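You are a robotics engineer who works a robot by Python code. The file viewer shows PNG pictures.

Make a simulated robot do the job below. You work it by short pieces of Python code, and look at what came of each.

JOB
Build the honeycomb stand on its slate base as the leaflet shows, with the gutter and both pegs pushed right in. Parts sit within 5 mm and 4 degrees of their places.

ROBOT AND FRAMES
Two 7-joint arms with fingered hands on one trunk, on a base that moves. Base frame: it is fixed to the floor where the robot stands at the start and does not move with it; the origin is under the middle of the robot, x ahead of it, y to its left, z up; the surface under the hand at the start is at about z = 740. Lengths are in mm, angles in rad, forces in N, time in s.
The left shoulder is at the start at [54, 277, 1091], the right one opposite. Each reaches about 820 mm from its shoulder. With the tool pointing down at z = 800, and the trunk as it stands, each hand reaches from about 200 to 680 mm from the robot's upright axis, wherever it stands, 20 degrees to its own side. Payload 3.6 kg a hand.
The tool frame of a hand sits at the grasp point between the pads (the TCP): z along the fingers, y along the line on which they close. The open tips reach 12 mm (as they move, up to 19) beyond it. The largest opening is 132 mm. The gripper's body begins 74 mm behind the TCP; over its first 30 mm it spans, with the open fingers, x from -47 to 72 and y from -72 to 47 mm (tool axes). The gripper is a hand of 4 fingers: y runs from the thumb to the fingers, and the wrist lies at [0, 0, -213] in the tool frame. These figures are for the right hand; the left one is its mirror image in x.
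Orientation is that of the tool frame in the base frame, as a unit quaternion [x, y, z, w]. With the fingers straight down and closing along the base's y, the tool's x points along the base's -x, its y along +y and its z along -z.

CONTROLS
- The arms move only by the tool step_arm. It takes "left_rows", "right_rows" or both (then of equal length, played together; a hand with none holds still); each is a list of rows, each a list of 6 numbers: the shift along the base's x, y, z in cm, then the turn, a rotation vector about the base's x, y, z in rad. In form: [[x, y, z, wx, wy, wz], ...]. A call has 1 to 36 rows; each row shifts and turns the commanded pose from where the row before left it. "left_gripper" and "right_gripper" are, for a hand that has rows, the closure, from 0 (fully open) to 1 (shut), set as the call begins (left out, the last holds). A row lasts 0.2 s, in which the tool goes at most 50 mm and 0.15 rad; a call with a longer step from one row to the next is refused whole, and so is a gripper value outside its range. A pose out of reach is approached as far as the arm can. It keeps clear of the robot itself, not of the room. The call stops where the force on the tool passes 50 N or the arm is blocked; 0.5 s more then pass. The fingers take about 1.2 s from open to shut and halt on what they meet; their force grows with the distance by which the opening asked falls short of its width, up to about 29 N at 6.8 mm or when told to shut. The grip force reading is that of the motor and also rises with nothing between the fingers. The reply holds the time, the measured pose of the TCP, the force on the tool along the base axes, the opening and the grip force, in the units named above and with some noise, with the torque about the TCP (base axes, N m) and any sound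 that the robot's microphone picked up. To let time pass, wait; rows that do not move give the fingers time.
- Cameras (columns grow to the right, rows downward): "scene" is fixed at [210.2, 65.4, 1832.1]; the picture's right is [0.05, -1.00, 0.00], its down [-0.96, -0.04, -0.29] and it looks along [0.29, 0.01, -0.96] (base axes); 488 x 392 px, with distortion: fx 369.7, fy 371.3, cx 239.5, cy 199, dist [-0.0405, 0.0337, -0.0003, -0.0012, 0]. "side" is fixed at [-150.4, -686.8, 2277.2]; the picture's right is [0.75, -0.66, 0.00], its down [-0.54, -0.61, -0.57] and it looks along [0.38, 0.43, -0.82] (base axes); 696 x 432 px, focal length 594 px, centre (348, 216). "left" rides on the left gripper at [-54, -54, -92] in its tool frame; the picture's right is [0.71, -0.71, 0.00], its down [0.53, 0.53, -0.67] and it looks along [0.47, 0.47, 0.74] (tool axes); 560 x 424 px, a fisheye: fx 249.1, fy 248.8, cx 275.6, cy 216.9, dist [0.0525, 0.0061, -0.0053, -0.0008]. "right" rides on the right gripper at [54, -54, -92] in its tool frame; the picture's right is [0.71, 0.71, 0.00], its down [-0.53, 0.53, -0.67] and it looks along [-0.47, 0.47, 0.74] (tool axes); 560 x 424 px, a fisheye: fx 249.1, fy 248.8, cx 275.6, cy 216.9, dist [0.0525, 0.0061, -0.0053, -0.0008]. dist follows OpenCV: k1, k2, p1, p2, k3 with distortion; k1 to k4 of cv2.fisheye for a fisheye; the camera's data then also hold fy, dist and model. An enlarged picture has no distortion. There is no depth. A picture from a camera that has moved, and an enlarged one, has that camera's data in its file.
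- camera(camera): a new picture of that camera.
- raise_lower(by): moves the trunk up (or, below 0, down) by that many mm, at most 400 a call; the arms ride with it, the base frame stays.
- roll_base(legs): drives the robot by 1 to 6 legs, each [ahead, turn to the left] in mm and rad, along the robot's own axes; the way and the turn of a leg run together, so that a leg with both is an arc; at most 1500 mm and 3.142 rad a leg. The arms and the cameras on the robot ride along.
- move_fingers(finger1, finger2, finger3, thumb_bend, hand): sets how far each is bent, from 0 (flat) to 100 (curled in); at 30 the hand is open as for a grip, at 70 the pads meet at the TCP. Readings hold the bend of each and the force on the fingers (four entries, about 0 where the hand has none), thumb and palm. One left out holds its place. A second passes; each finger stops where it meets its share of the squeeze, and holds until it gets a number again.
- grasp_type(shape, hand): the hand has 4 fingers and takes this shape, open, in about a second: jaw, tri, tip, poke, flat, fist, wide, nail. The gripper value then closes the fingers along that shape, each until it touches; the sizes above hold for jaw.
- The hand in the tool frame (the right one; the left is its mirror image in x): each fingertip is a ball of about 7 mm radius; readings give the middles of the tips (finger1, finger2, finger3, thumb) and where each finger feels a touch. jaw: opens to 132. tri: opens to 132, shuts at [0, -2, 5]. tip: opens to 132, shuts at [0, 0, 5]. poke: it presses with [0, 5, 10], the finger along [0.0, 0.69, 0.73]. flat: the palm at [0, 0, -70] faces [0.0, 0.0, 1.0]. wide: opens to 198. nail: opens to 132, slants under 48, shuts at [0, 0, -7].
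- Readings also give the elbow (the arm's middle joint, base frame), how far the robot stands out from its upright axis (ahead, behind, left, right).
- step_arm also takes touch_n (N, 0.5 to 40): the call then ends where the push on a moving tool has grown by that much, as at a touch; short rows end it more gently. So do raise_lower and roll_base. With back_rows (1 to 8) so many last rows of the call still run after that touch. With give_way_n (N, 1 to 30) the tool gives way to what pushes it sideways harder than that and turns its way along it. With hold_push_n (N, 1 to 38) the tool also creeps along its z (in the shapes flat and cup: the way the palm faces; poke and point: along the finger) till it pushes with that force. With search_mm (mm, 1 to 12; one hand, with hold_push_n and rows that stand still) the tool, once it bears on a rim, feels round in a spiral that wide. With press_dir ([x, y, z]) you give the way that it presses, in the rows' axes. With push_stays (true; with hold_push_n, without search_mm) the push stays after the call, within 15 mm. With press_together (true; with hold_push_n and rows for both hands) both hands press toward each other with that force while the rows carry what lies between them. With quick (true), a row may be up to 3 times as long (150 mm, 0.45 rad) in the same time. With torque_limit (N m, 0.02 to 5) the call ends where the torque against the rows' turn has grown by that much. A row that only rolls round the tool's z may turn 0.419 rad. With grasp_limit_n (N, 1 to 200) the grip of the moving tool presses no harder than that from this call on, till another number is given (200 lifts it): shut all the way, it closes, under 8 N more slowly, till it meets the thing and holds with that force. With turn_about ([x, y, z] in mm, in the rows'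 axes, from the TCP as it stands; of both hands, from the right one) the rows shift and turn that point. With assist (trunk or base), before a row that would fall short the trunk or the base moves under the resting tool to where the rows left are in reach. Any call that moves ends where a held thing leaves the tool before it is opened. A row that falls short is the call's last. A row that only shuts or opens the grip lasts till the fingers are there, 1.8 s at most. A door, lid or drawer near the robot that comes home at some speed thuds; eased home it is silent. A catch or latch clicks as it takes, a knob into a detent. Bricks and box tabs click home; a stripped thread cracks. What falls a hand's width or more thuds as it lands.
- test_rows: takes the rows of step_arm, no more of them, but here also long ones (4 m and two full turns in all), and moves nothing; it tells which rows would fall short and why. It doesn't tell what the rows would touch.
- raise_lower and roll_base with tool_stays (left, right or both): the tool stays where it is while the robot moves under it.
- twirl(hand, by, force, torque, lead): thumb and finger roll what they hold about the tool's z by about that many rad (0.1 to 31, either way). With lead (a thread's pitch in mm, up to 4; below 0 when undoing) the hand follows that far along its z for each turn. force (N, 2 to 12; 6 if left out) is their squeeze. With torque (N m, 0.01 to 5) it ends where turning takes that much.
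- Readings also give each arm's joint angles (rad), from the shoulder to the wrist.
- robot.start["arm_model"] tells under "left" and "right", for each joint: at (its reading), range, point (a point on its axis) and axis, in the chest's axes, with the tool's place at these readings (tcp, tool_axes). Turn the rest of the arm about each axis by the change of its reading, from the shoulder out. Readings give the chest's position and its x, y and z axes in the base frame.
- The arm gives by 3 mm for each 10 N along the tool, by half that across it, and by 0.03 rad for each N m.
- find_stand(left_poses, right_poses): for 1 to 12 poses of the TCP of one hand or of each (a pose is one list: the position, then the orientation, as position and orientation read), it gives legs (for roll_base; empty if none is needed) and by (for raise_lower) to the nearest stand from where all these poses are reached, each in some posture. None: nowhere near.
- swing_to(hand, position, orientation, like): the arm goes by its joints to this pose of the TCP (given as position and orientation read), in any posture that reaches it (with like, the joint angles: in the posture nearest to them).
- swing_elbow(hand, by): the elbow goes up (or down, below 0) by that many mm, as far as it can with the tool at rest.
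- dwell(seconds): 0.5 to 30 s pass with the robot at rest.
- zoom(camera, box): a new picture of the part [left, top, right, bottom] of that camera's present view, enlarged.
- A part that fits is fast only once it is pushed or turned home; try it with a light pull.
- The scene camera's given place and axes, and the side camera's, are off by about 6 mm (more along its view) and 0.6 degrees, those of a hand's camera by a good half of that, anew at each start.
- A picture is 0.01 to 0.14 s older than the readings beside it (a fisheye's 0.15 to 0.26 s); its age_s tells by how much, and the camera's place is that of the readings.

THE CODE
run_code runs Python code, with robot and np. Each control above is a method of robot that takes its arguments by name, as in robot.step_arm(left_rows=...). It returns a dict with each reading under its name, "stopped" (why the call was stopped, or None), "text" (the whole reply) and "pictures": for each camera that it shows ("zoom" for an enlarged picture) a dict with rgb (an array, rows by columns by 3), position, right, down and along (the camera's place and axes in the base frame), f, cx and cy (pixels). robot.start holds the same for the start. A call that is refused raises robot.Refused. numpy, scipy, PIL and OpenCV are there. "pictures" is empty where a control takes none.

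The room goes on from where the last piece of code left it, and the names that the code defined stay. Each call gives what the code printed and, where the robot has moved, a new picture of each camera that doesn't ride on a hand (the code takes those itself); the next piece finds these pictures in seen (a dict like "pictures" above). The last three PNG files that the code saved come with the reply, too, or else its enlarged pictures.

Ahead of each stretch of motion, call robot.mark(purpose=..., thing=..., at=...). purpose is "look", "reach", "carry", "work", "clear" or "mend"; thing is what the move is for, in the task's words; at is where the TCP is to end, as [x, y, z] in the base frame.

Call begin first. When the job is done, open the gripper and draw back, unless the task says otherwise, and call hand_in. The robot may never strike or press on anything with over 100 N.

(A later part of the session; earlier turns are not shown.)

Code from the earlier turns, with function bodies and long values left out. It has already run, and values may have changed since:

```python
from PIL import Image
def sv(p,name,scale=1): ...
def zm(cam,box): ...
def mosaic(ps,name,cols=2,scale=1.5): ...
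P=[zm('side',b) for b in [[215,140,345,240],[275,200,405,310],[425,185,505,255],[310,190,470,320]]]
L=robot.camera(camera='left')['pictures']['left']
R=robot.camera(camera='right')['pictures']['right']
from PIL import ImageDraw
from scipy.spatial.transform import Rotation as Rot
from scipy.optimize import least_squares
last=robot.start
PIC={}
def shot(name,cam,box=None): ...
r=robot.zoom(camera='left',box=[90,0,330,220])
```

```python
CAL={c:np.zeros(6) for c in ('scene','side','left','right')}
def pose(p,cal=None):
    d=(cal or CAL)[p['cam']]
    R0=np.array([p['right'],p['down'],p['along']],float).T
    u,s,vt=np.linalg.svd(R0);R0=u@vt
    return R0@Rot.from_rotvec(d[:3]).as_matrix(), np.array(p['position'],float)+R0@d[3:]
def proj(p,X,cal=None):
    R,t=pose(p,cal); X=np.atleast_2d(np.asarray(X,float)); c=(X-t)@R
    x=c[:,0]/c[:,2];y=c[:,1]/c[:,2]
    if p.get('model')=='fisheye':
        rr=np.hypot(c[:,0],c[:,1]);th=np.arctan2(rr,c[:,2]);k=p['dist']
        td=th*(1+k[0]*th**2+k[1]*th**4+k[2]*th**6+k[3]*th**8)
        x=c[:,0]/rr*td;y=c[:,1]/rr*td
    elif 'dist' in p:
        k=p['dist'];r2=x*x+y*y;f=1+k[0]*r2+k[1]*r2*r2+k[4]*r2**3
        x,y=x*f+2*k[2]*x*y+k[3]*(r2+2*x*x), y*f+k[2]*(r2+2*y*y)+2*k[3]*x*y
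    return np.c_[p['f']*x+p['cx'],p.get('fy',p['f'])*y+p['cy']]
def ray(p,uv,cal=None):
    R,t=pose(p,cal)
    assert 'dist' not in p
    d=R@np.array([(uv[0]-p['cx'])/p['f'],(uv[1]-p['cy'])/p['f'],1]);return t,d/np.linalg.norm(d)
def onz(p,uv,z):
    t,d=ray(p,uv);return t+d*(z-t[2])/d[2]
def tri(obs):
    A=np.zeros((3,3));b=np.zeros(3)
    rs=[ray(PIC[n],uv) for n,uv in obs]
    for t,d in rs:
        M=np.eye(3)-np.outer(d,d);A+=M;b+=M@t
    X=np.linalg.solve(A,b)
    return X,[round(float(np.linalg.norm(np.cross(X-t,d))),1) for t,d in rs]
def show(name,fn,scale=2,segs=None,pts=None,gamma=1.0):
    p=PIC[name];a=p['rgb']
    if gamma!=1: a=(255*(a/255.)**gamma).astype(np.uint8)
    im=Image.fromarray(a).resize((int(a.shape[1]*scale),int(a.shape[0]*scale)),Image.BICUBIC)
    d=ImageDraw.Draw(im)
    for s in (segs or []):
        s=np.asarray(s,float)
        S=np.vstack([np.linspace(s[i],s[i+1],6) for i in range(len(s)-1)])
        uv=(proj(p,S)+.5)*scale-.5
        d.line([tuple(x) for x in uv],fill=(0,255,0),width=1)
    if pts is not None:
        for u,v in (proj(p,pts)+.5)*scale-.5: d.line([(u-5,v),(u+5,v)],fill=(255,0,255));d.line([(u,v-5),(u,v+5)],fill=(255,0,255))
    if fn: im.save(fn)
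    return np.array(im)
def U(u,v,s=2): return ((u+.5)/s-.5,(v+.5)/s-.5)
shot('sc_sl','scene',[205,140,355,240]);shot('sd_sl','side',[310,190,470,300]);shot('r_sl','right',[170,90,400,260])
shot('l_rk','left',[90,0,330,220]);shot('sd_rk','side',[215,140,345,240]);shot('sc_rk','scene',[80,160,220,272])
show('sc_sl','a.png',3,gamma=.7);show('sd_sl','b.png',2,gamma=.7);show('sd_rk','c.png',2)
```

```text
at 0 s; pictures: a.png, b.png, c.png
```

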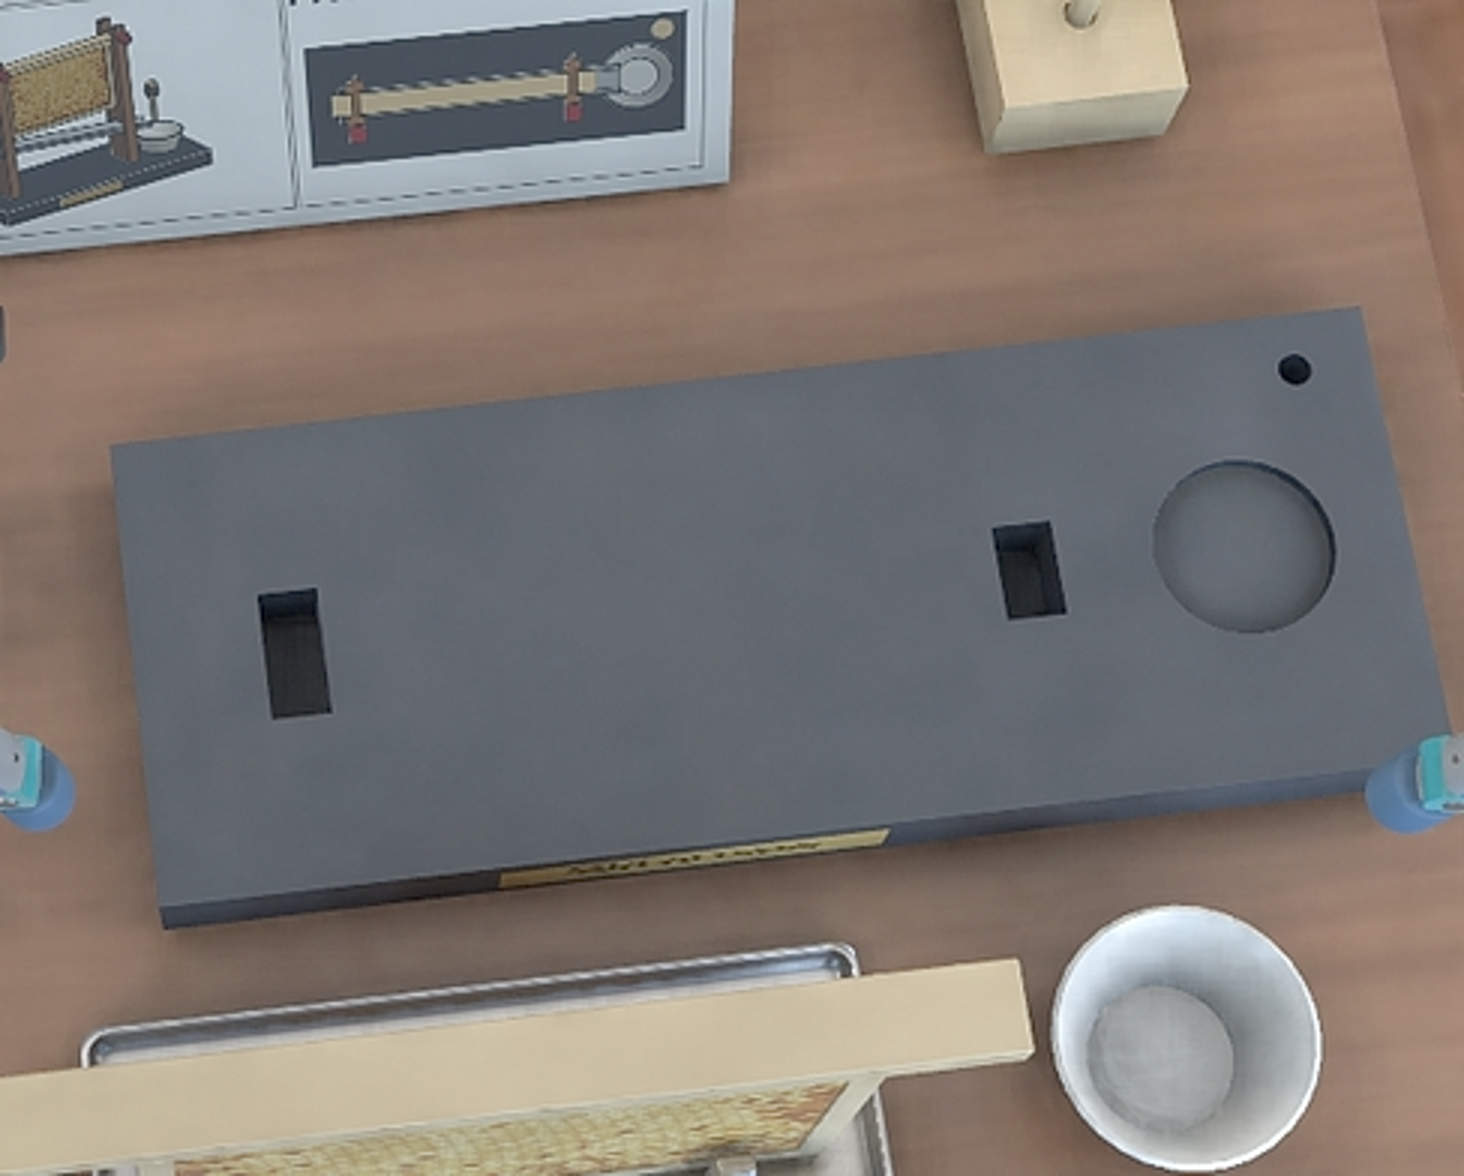

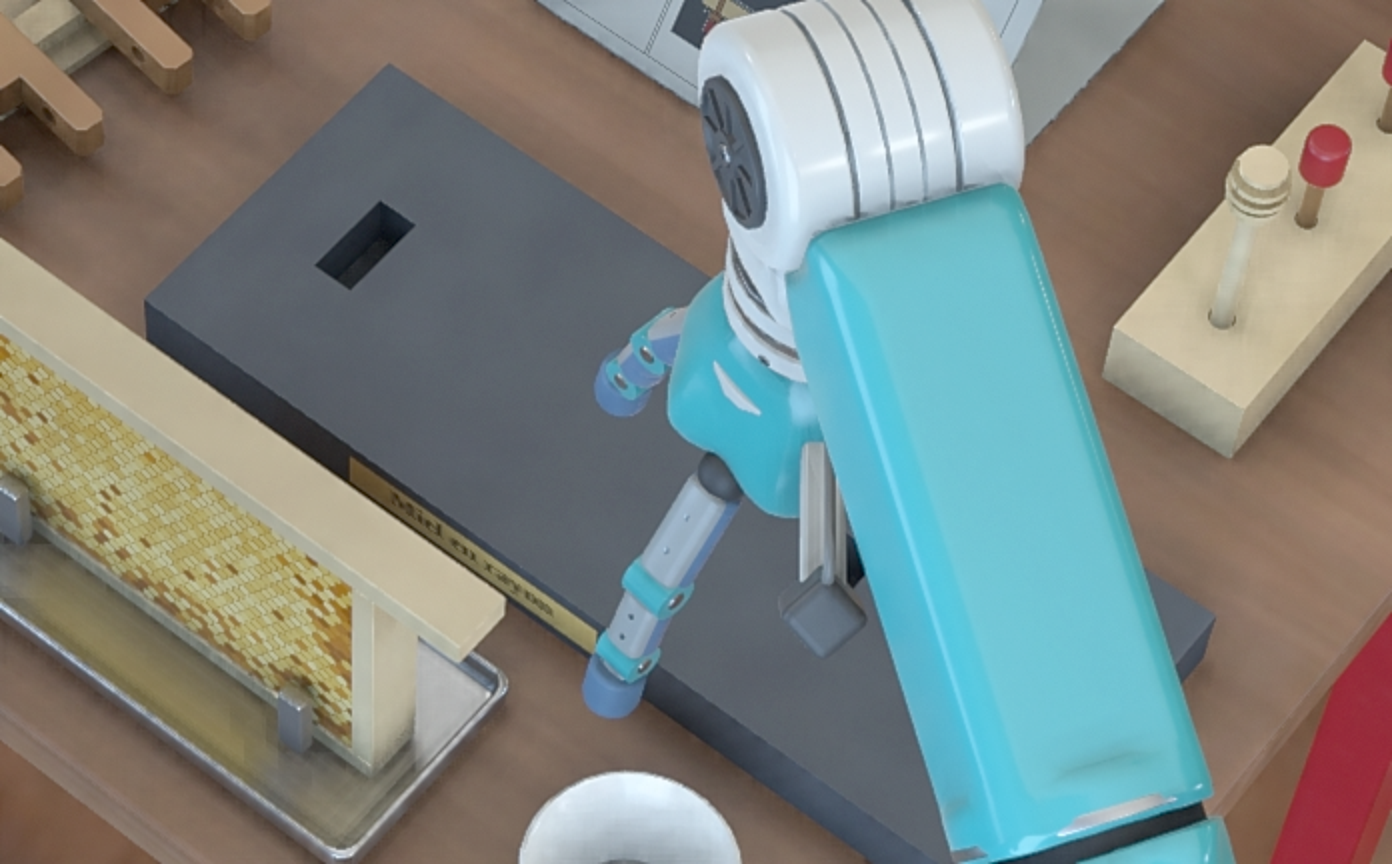

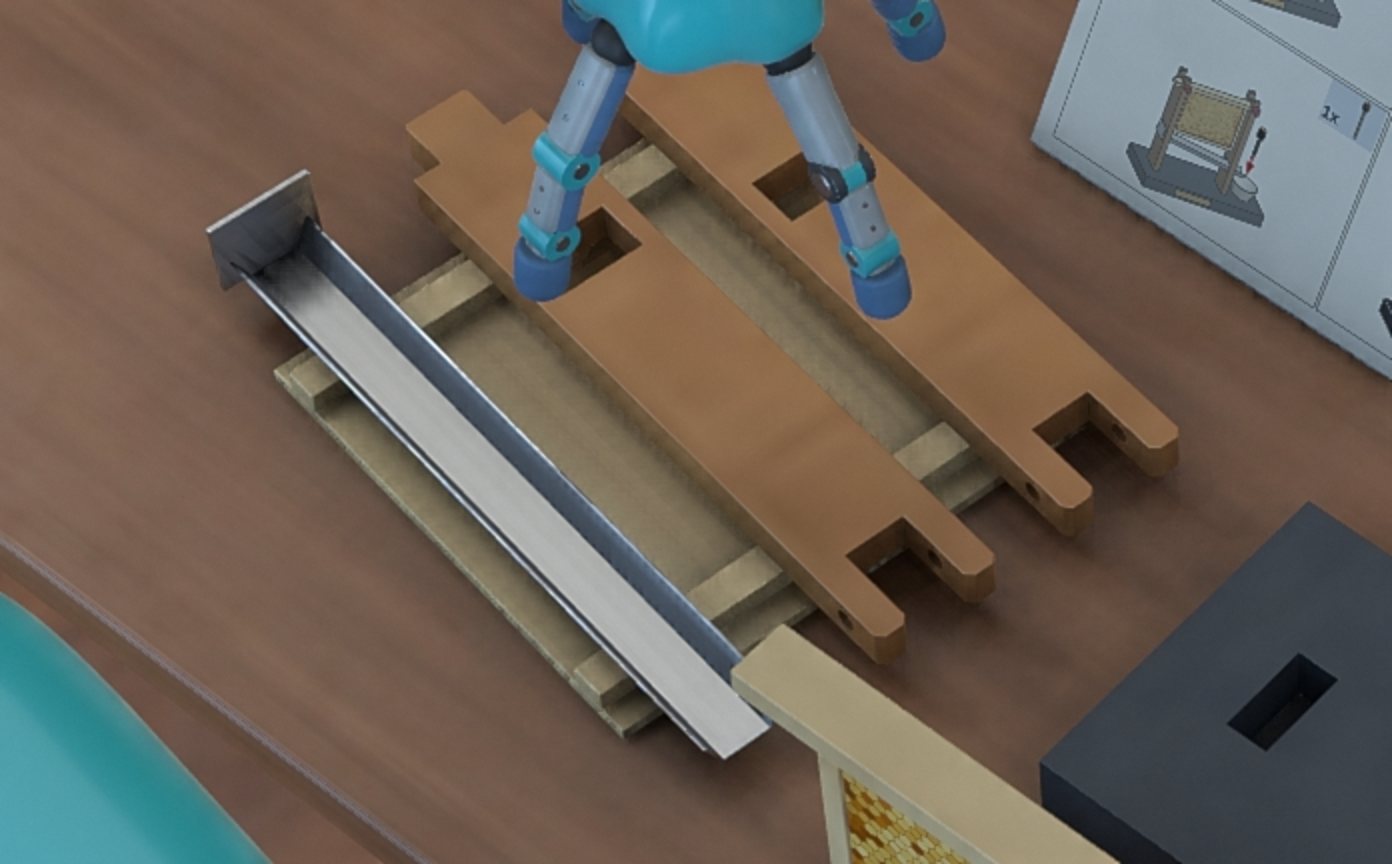

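```python
OBS=[]
def add(pic,s,**kw):
    for k,v in kw.items(): OBS.append((k,pic,U(v[0],v[1],s)))
add('sc_sl',3,sBL=(111,445),sBR=(1360,307),sFL=(161,908),bFL=(164,929),sLBL=(258,595),sLBR=(317,588),sLFL=(273,719),sLFR=(331,712),sRBL=(992,527),sRBR=(1050,521),sRFL=(1008,619),sRFR=(1067,613),sD=(1295,369),fBR=(1018,959),fFR=(1033,1053))
add('sd_sl',2,sBL=(391,64),sFL=(145,300),sBR=(1215,617),sLBL=(381,201),sLBR=(415,225),sLFL=(315,265),sLFR=(350,290),fFR=(457,647),fBR=(505,598))
add('r_sl',2,sFR=(265,286),bFR=(277,262),sBR=(108,571),sBL=(747,918),sFL=(951,768),bFL=(936,733),sRFR=(424,559),sRFL=(458,577),sRBL=(422,626),sRBR=(389,605),sLFR=(796,783),sLFL=(819,797),sLBL=(765,840),sLBR=(742,826),sD=(175,571),fBR=(777,551))
add('l_rk',2,sFL=(995,379),sLFL=(952,93),sLFR=(990,14),uBf=(557,364),uBn=(622,432),uAf=(749,568),uAn=(797,619))
add('sd_rk',2,uBf=(1088,391),uBn=(1031,429),uAf=(903,516),uAn=(845,556),sBL=(1309,502),sFL=(1041,763),sLBL=(1299,653),sLBR=(1337,679),sLFL=(1227,724),sLFR=(1266,751))
def bundle(OBS,verbose=True,extra=None):
    names=sorted({o[0] for o in OBS if sum(1 for q in OBS if q[0]==o[0])>1 or o[0][0] in 'su'})
    X0={}
    for n in names:
        ob=[(o[1],o[2]) for o in OBS if o[0]==n]
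        X0[n]=tri(ob)[0] if len({tuple(np.round(PIC[o[0]]['position'],-1)) for o in ob})>1 else onz(PIC[ob[0][0]],ob[0][1],770)
    cams=list(CAL)
    def unpack(x):
        cal={c:x[6*i:6*i+6]*np.array([.01]*3+[1]*3) for i,c in enumerate(cams)}
        P={n:x[24+3*i:27+3*i] for i,n in enumerate(names)}
        return cal,P
    def res(x):
        cal,P=unpack(x);r=[]
        for n,pic,uv in OBS:
            if n in P: r+=list((proj(PIC[pic],P[n],cal)[0]-uv)/0.6)
        for c in cams:
            k=1 if c in('scene','side') else .55
            r+=list(cal[c][:3]/(0.007*k))+list(cal[c][3:]/(np.array([4,4,7])*k))
        for g in 'su':
            zs=np.array([P[n][2] for n in names if n[0]==g])
            if len(zs): r+=list((zs-zs.mean())/0.1)
        if extra: r+=list(extra(cal,P))
        return np.array(r)
    x0=np.r_[np.concatenate([CAL[c]/np.array([.01]*3+[1]*3) for c in cams]),np.concatenate([X0[n] for n in names])]
    s=least_squares(res,x0,loss='soft_l1',f_scale=2)
    cal,P=unpack(s.x)
    if verbose:
        for c in cams: print(c,np.degrees(cal[c][:3]),cal[c][3:])
        for n in names: print(n,P[n].round(1),[(o[1],(proj(PIC[o[1]],P[n],cal)[0]-o[2]).round(1).tolist()) for o in OBS if o[0]==n])
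    return cal,P
cal,PT=bundle(OBS); CAL.update(cal)
```

```text
scene [-0.203  0.266  0.588] [ 1.94  -3.133  4.119]
side [ 0.153  0.1   -0.161] [-1.407  0.829 -0.02 ]
left [-0.095  0.005 -0.196] [-0.904  0.458 -0.656]
right [ 0.344  0.051 -0.113] [ 0.467 -0.879 -1.57 ]
bFL [454.3 123.8 738. ] [('sc_sl', [0.0, -0.1]), ('r_sl', [0.1, -0.1])]
fBR [ 422.8 -114.4  880. ] [('sc_sl', [0.1, -0.1]), ('sd_sl', [-0.1, 0.3]), ('r_sl', [-0.0, 0.2])]
fFR [ 397.3 -117.8  880.5] [('sc_sl', [0.1, -0.2]), ('sd_sl', [-0.2, 0.1])]
sBL [602.4 146.1 766.7] [('sc_sl', [0.2, 0.3]), ('sd_sl', [-0.5, -0.1]), ('r_sl', [-0.2, 0.7]), ('sd_rk', [0.3, 0.1])]
sBR [ 662.8 -248.5  766.7] [('sc_sl', [-0.1, 0.3]), ('sd_sl', [0.1, -0.3]), ('r_sl', [-0.2, -0.1])]
sD [ 641.4 -227.1  766.7] [('sc_sl', [0.1, -0.1]), ('r_sl', [0.2, -0.0])]
sFL [454.7 123.6 766.7] [('sc_sl', [-0.3, -0.4]), ('sd_sl', [-0.1, -0.2]), ('r_sl', [0.5, 0.1]), ('l_rk', [1.5, -0.8]), ('sd_rk', [-0.5, -0.7])]
sFR [ 514.9 -271.2  766.7] [('r_sl', [-0.0, 0.0])]
sLBL [554.8  98.1 766.7] [('sc_sl', [-0.0, -0.0]), ('sd_sl', [-0.2, -0.1]), ('r_sl', [-0.1, -0.3]), ('sd_rk', [0.1, -0.1])]
sLBR [557.4  80.4 766.7] [('sc_sl', [-0.6, 0.3]), ('sd_sl', [0.1, -0.1]), ('r_sl', [-0.1, -0.2]), ('sd_rk', [0.3, 0.1])]
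sLFL [515.1  91.9 766.7] [('sc_sl', [-0.0, -0.1]), ('sd_sl', [0.1, 0.3]), ('r_sl', [0.1, -0.3]), ('l_rk', [-0.2, 0.1]), ('sd_rk', [0.2, 0.0])]
sLFR [517.8  74.  766.7] [('sc_sl', [0.2, -0.0]), ('sd_sl', [0.3, 0.1]), ('r_sl', [-0.2, -0.8]), ('l_rk', [-0.5, 0.3]), ('sd_rk', [0.2, 0.1])]
sRBL [ 585.  -130.   766.7] [('sc_sl', [-0.2, 0.0]), ('r_sl', [-0.1, -0.1])]
sRBR [ 587.4 -148.2  766.7] [('sc_sl', [-0.1, 0.2]), ('r_sl', [-0.2, 0.1])]
sRFL [ 554.7 -135.2  766.7] [('sc_sl', [0.7, 0.4]), ('r_sl', [0.2, 0.9])]
sRFR [ 557.9 -152.9  766.7] [('sc_sl', [-0.0, -0.3]), ('r_sl', [0.1, -0.2])]
uAf [484.6 236.9 770.9] [('l_rk', [-0.2, 0.0]), ('sd_rk', [-0.0, 0.2])]
uAn [457.9 236.9 770.9] [('l_rk', [0.3, 0.4]), ('sd_rk', [0.5, -0.2])]
uBf [572.3 236.8 770.9] [('l_rk', [-0.1, -0.4]), ('sd_rk', [-0.6, 0.1])]
uBn [545.3 236.8 770.9] [('l_rk', [-0.1, 0.1]), ('sd_rk', [0.1, 0.2])]
at 0 s; pictures: none, as the robot has not moved
```

```python
def oz(n,s,z,*uvs):
    for uv in uvs: print(n,uv,onz(PIC[n],U(uv[0],uv[1],s),z).round(1))
oz('sd_rk',2,770.9,(406,126),(466,89),(506,124),(533,109),(415,182),(441,164),(604,205),(642,244),(752,183),(792,220),(872,637),(903,627),(884,637),(993,555),(1178,430),(1060,507))
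oz('l_rk',2,770.9,(298,805),(314,816),(300,847),(375,894),(397,648),(378,687),(612,874),(590,902),(575,221),(680,345),(780,462),(862,552))
shot('sd_t','side',[235,140,315,190]);shot('l_t','left',[120,130,230,225]);shot('sc_t','scene',[85,195,165,260])
show('sd_t','a.png',2,gamma=.7);show('l_t','b.png',2,gamma=.7);show('sc_t','c.png',3,gamma=.7)
```

```text
sd_rk (406, 126) [458.7 509.2 770.9]
sd_rk (466, 89) [487.3 509.2 770.9]
sd_rk (506, 124) [488.3 484.5 770.9]
sd_rk (533, 109) [500.6 483.8 770.9]
sd_rk (415, 182) [444.7 484.  770.9]
sd_rk (441, 164) [457.5 484.7 770.9]
sd_rk (604, 205) [492.1 427.1 770.9]
sd_rk (642, 244) [491.2 402.2 770.9]
sd_rk (752, 183) [541.2 398.5 770.9]
sd_rk (792, 220) [541.3 373.9 770.9]
sd_rk (872, 637) [442.3 202.5 770.9]
sd_rk (903, 627) [453.4 198.5 770.9]
sd_rk (884, 637) [445.5 199.6 770.9]
sd_rk (993, 555) [498.1 201.8 770.9]
sd_rk (1178, 430) [585.9 200.7 770.9]
sd_rk (1060, 507) [530.3 202.4 770.9]
l_rk (298, 805) [586.8 483.5 770.9]
l_rk (314, 816) [579.1 483.9 770.9]
l_rk (300, 847) [578.8 507.5 770.9]
l_rk (375, 894) [540.2 507.7 770.9]
l_rk (397, 648) [578.3 373.8 770.9]
l_rk (378, 687) [578.3 396.5 770.9]
l_rk (612, 874) [452.9 402.4 770.9]
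l_rk (590, 902) [452.8 426.4 770.9]
l_rk (575, 221) [584.7 200.5 770.9]
l_rk (680, 345) [543.  200.6 770.9]
l_rk (780, 462) [496.8 200.4 770.9]
l_rk (862, 552) [454.5 198.7 770.9]
at 0 s; pictures: a.png, b.png, c.png
```

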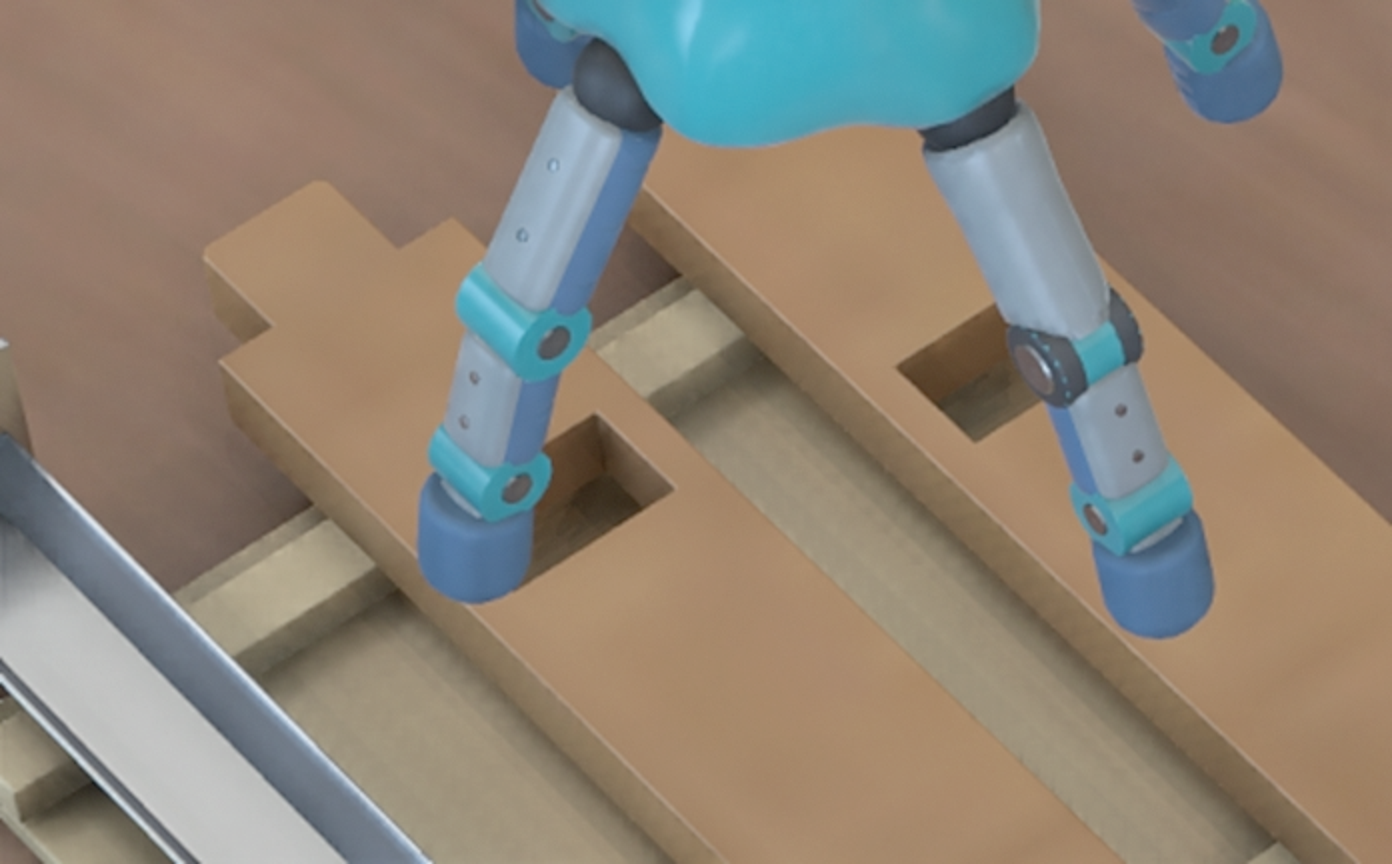

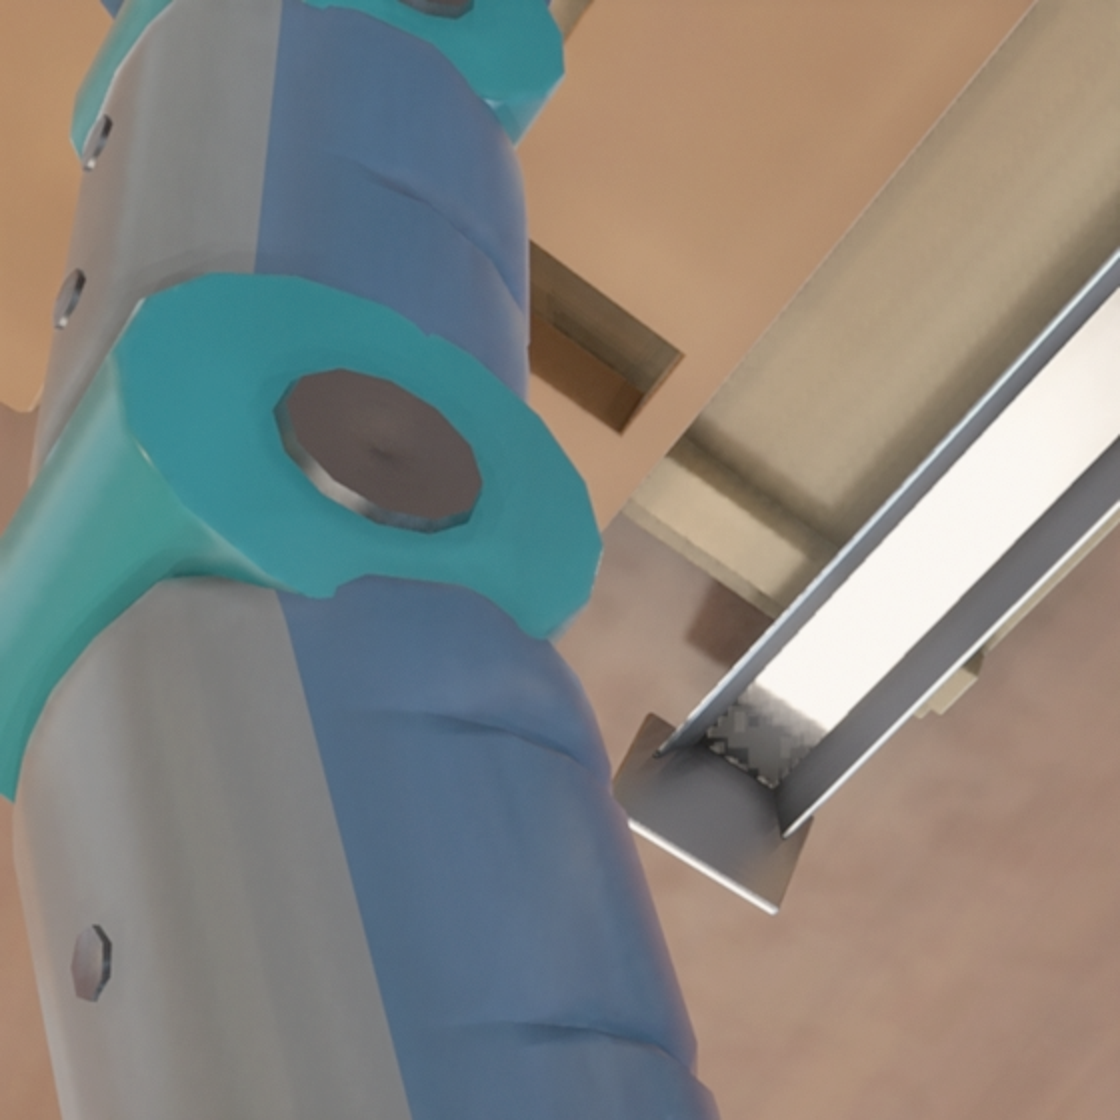

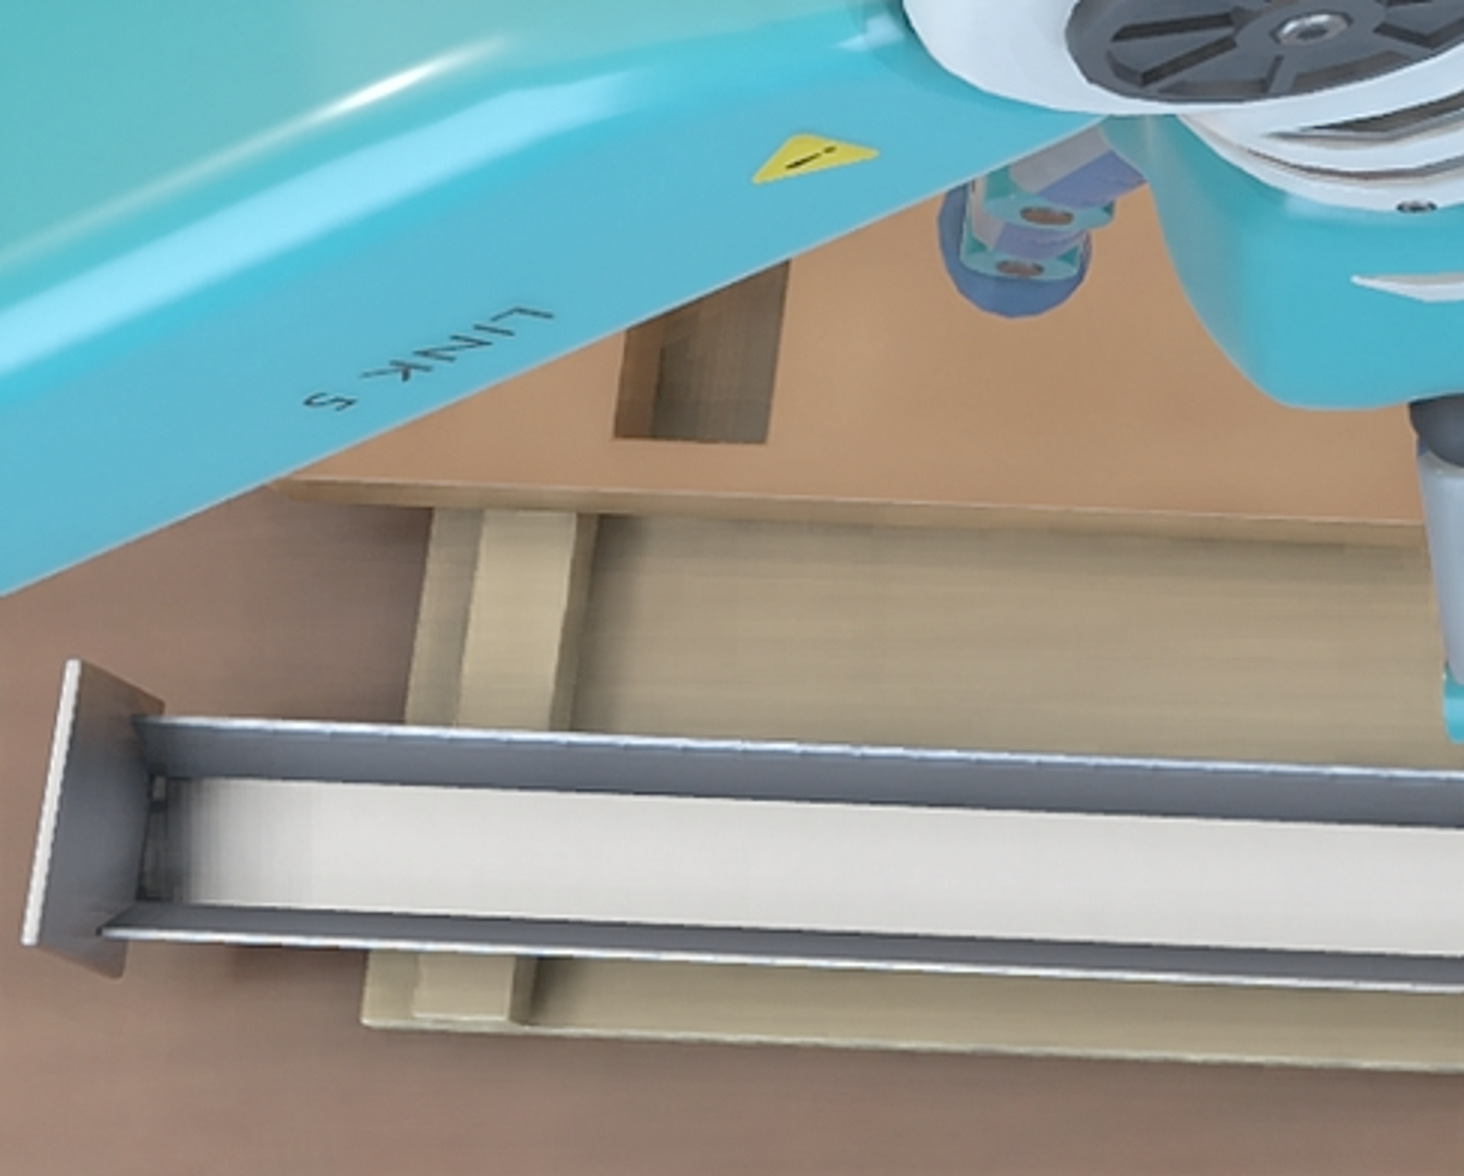

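```python
def onplane(p,uv,n,c):
    t,d=ray(p,uv);n=np.asarray(n,float);return t+d*((np.asarray(c,float)-t)@n)/(d@n)
print('A near side bottom',onplane(PIC['sd_t'],U(231,417),[1,0,0],[444.7,0,0]), onz(PIC['sd_t'],U(220,364),770.9))
print('A win wall bottom',onplane(PIC['sd_t'],U(606,472),[1,0,0],[491.6,0,0]), onz(PIC['sd_t'],U(597,414),770.9))
shot('sd_f','side',[280,185,335,225]);shot('l_f','left',[195,30,310,160]);shot('sc_g','scene',[140,160,220,260])
show('sd_f','a.png',2,gamma=.7);show('l_f','b.png',2,gamma=.7);show('sc_g','c.png',3,gamma=.7)
```

```text
A near side bottom [444.7   483.931 755.029] [444.667 483.82  770.9  ]
A win wall bottom [491.6   427.027 752.683] [491.283 426.282 770.9  ]
at 0 s; pictures: a.png, b.png, c.png
```

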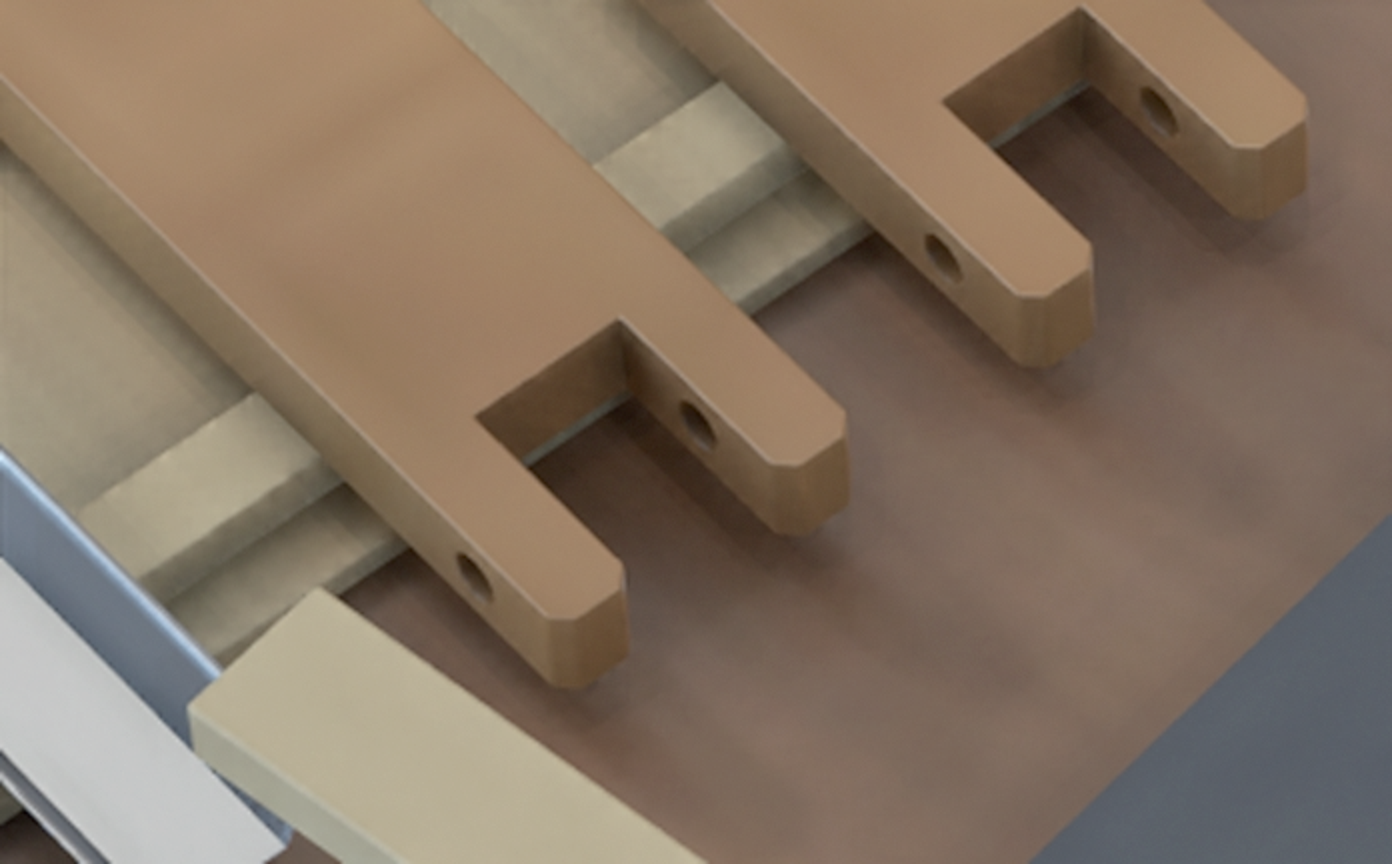

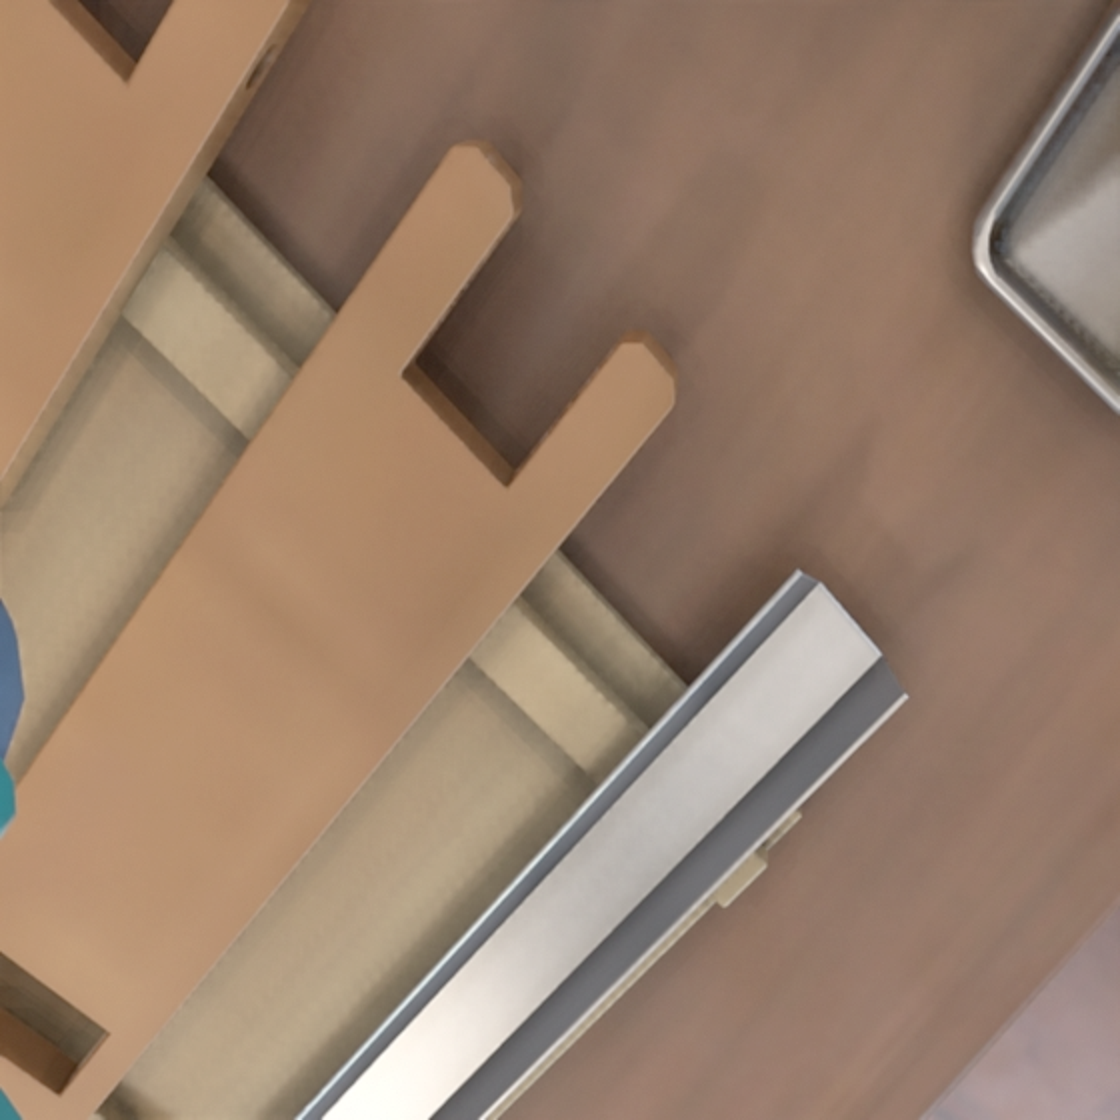

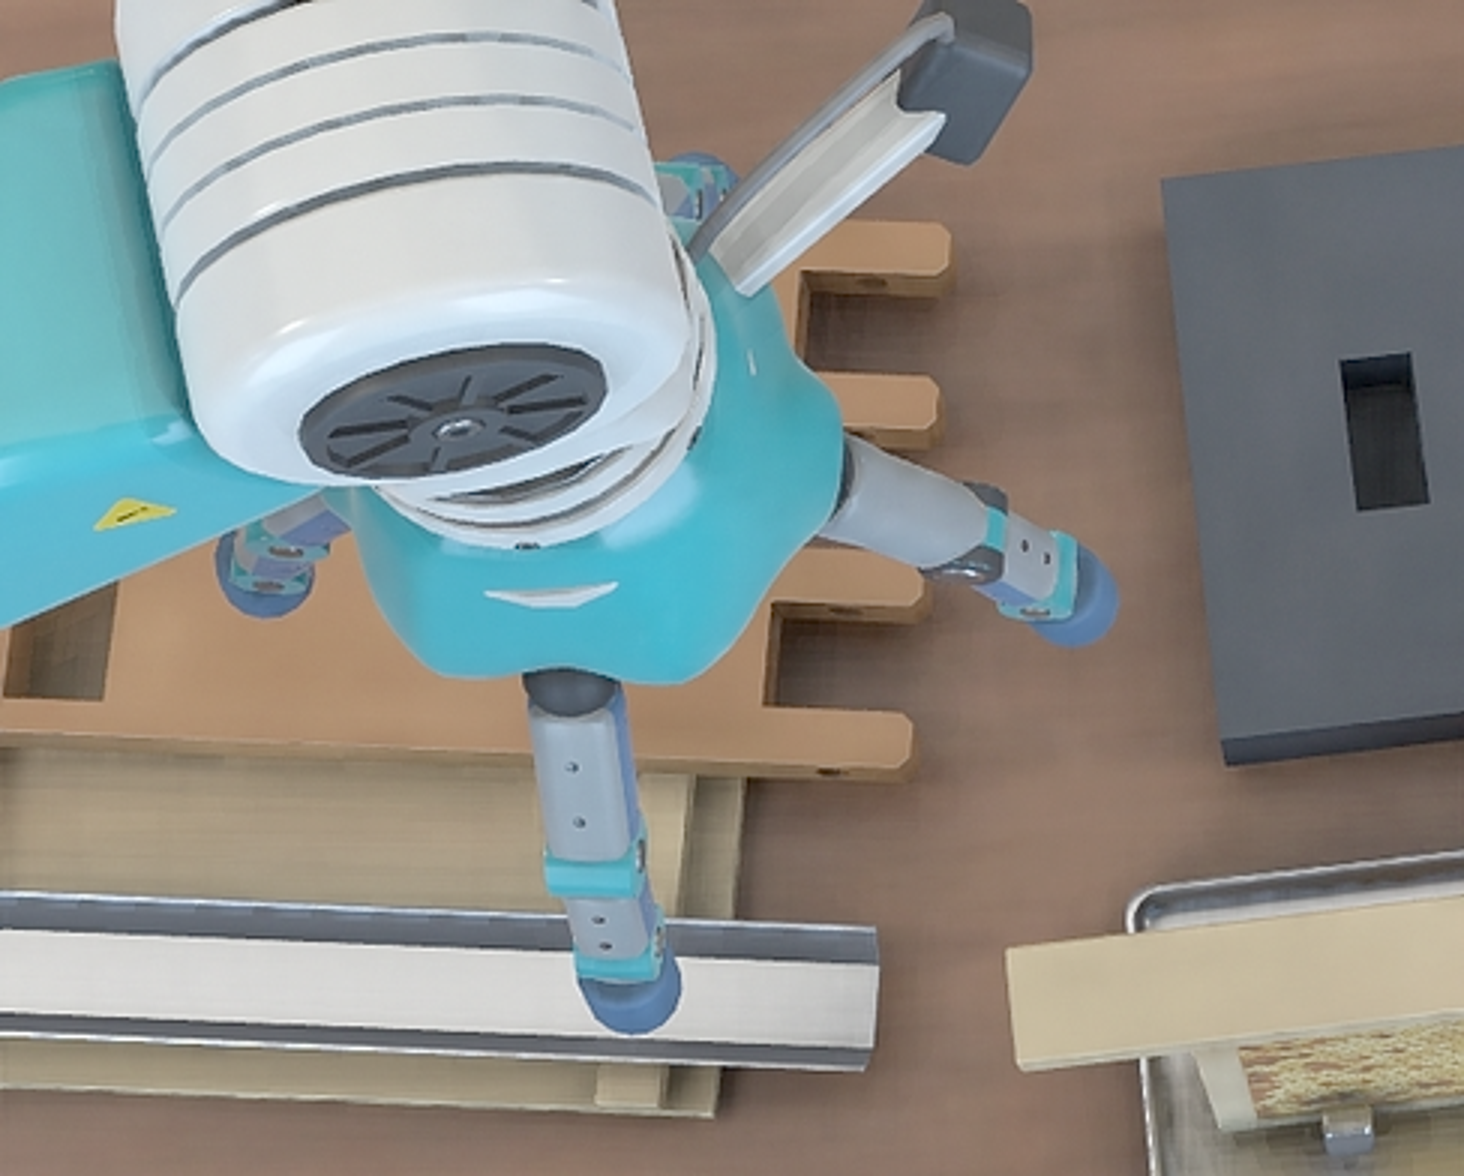

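```python
def T(label,*a):
    X,e=tri([(n,U(u,v,s)) for n,s,u,v in a]);print(label,X.round(1),e);return X
T('gut tip far top',('l_f',2,799,571),('sc_g',3,876,929))
T('gut tip near top',('l_f',2,907,697),('sc_g',3,866,1069))
T('gut tip far bot',('l_f',2,819,584),('sc_g',3,880,965),('sd_rk',2,769,727))
T('gut tip near bot',('l_f',2,881,655),('sc_g',3,875,1048),('sd_rk',2,724,757))
T('plate top near',('l_t',2,776,912),('sc_t',3,30,943),('sd_rk',2,208,231))
T('plate top far',('sc_t',3,73,660),('sd_rk',2,306,171))
T('plate bot near',('l_t',2,814,819),('sc_t',3,122,977),('sd_rk',2,223,291))
T('plate bot far',('l_t',2,651,713),('sc_t',3,163,704))
T('gut root near top',('l_t',2,783,835),('sc_t',3,101,933),('sd_rk',2,233,264))
T('gut root far top',('l_t',2,658,753),('sc_t',3,134,718))
T('rail near end',('sc_g',3,597,1103),('l_f',2,723,908))
T('rack corner',('sc_g',3,714,1116),('l_f',2,802,817))
T('frame BL',('sc_g',3,1006,949),('sd_f',2,320,588))
T('frame FL',('sc_g',3,1017,1063),('sd_f',2,188,709))
print('frame FL under',onplane(PIC['sd_f'],U(195,750),[1,0,0],[358,0,0]))
for n,uv,x in [('A near',(475,576),442.8),('A far in',(699,425),484.6),('B near',(943,258),530.6),('B far in',(1160,111),572.3)]:
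    print(n,onplane(PIC['sd_f'],U(*uv),[1,0,0],[x,0,0]))
oz('l_f',2,770.9,(452,150),(520,207),(620,345),(676,400),(403,376),(508,487),(108,1033),(120,1085))
oz('sc_g',3,770.9,(765,706),(772,601),(801,269),(900,763),(935,223),(0,732),(530,753))
shot('sc_p','scene',[285,80,345,150]);shot('sd_p','side',[430,185,505,255]);shot('sc_b','scene',[270,212,350,276]);shot('sd_b','side',[325,255,410,322]);shot('r_b','right',[255,105,395,235])
mosaic([show('sc_p',None,2),show('sd_p',None,2)],'a.png',1,1);mosaic([show('sc_b',None,2),show('sd_b',None,2)],'b.png',1,1);show('r_b','c.png',2)
```

```text
gut tip far top [404.1 206.5 765.1] [0.2, 0.2]
gut tip near top [369.3 206.3 766.3] [0.2, 0.2]
gut tip far bot [397.1 206.6 752.9] [0.2, 0.2, 0.2]
gut tip near bot [376.6 206.4 753.6] [0.3, 0.2, 0.3]
plate top near [365.3 501.9 788.1] [1.1, 0.8, 0.4]
plate top far [411.1 503.4 786.5] [0.4, 0.4]
plate bot near [365.2 501.2 753.3] [0.9, 0.9, 0.7]
plate bot far [410.3 501.  752.9] [0.7, 0.7]
gut root near top [370.9 500.4 765.4] [0.9, 0.6, 0.3]
gut root far top [405.4 500.2 764.9] [1.2, 1.2]
rail near end [360.7 274.1 751.3] [0.4, 0.4]
rack corner [360.  246.8 740.5] [0.3, 0.3]
frame BL [380.6 162.4 878.8] [0.2, 0.2]
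frame FL [355.4 158.5 878.7] [0.1, 0.1]
frame FL under [358.    162.404 862.479]
A near [442.8   219.03  763.781]
A far in [484.6   219.119 762.837]
B near [530.6   218.651 763.332]
B far in [572.3   218.347 763.217]
l_f (452, 150) [498.8 203.4 770.9]
l_f (520, 207) [484.9 200.9 770.9]
l_f (620, 345) [457.7 203.3 770.9]
l_f (676, 400) [444.  202.  770.9]
l_f (403, 376) [484.4 237.2 770.9]
l_f (508, 487) [457.9 237.1 770.9]
l_f (108, 1033) [453.2 401.6 770.9]
l_f (120, 1085) [443.5 412.3 770.9]
sc_g (765, 706) [458.2 237.6 770.9]
sc_g (772, 601) [485.3 237.9 770.9]
sc_g (801, 269) [573.4 237.3 770.9]
sc_g (900, 763) [444.9 202.9 770.9]
sc_g (935, 223) [587.1 203.8 770.9]
sc_g (0, 732) [445.  427.2 770.9]
sc_g (530, 753) [444.2 295.  770.9]
at 0 s; pictures: a.png, b.png, c.png
```

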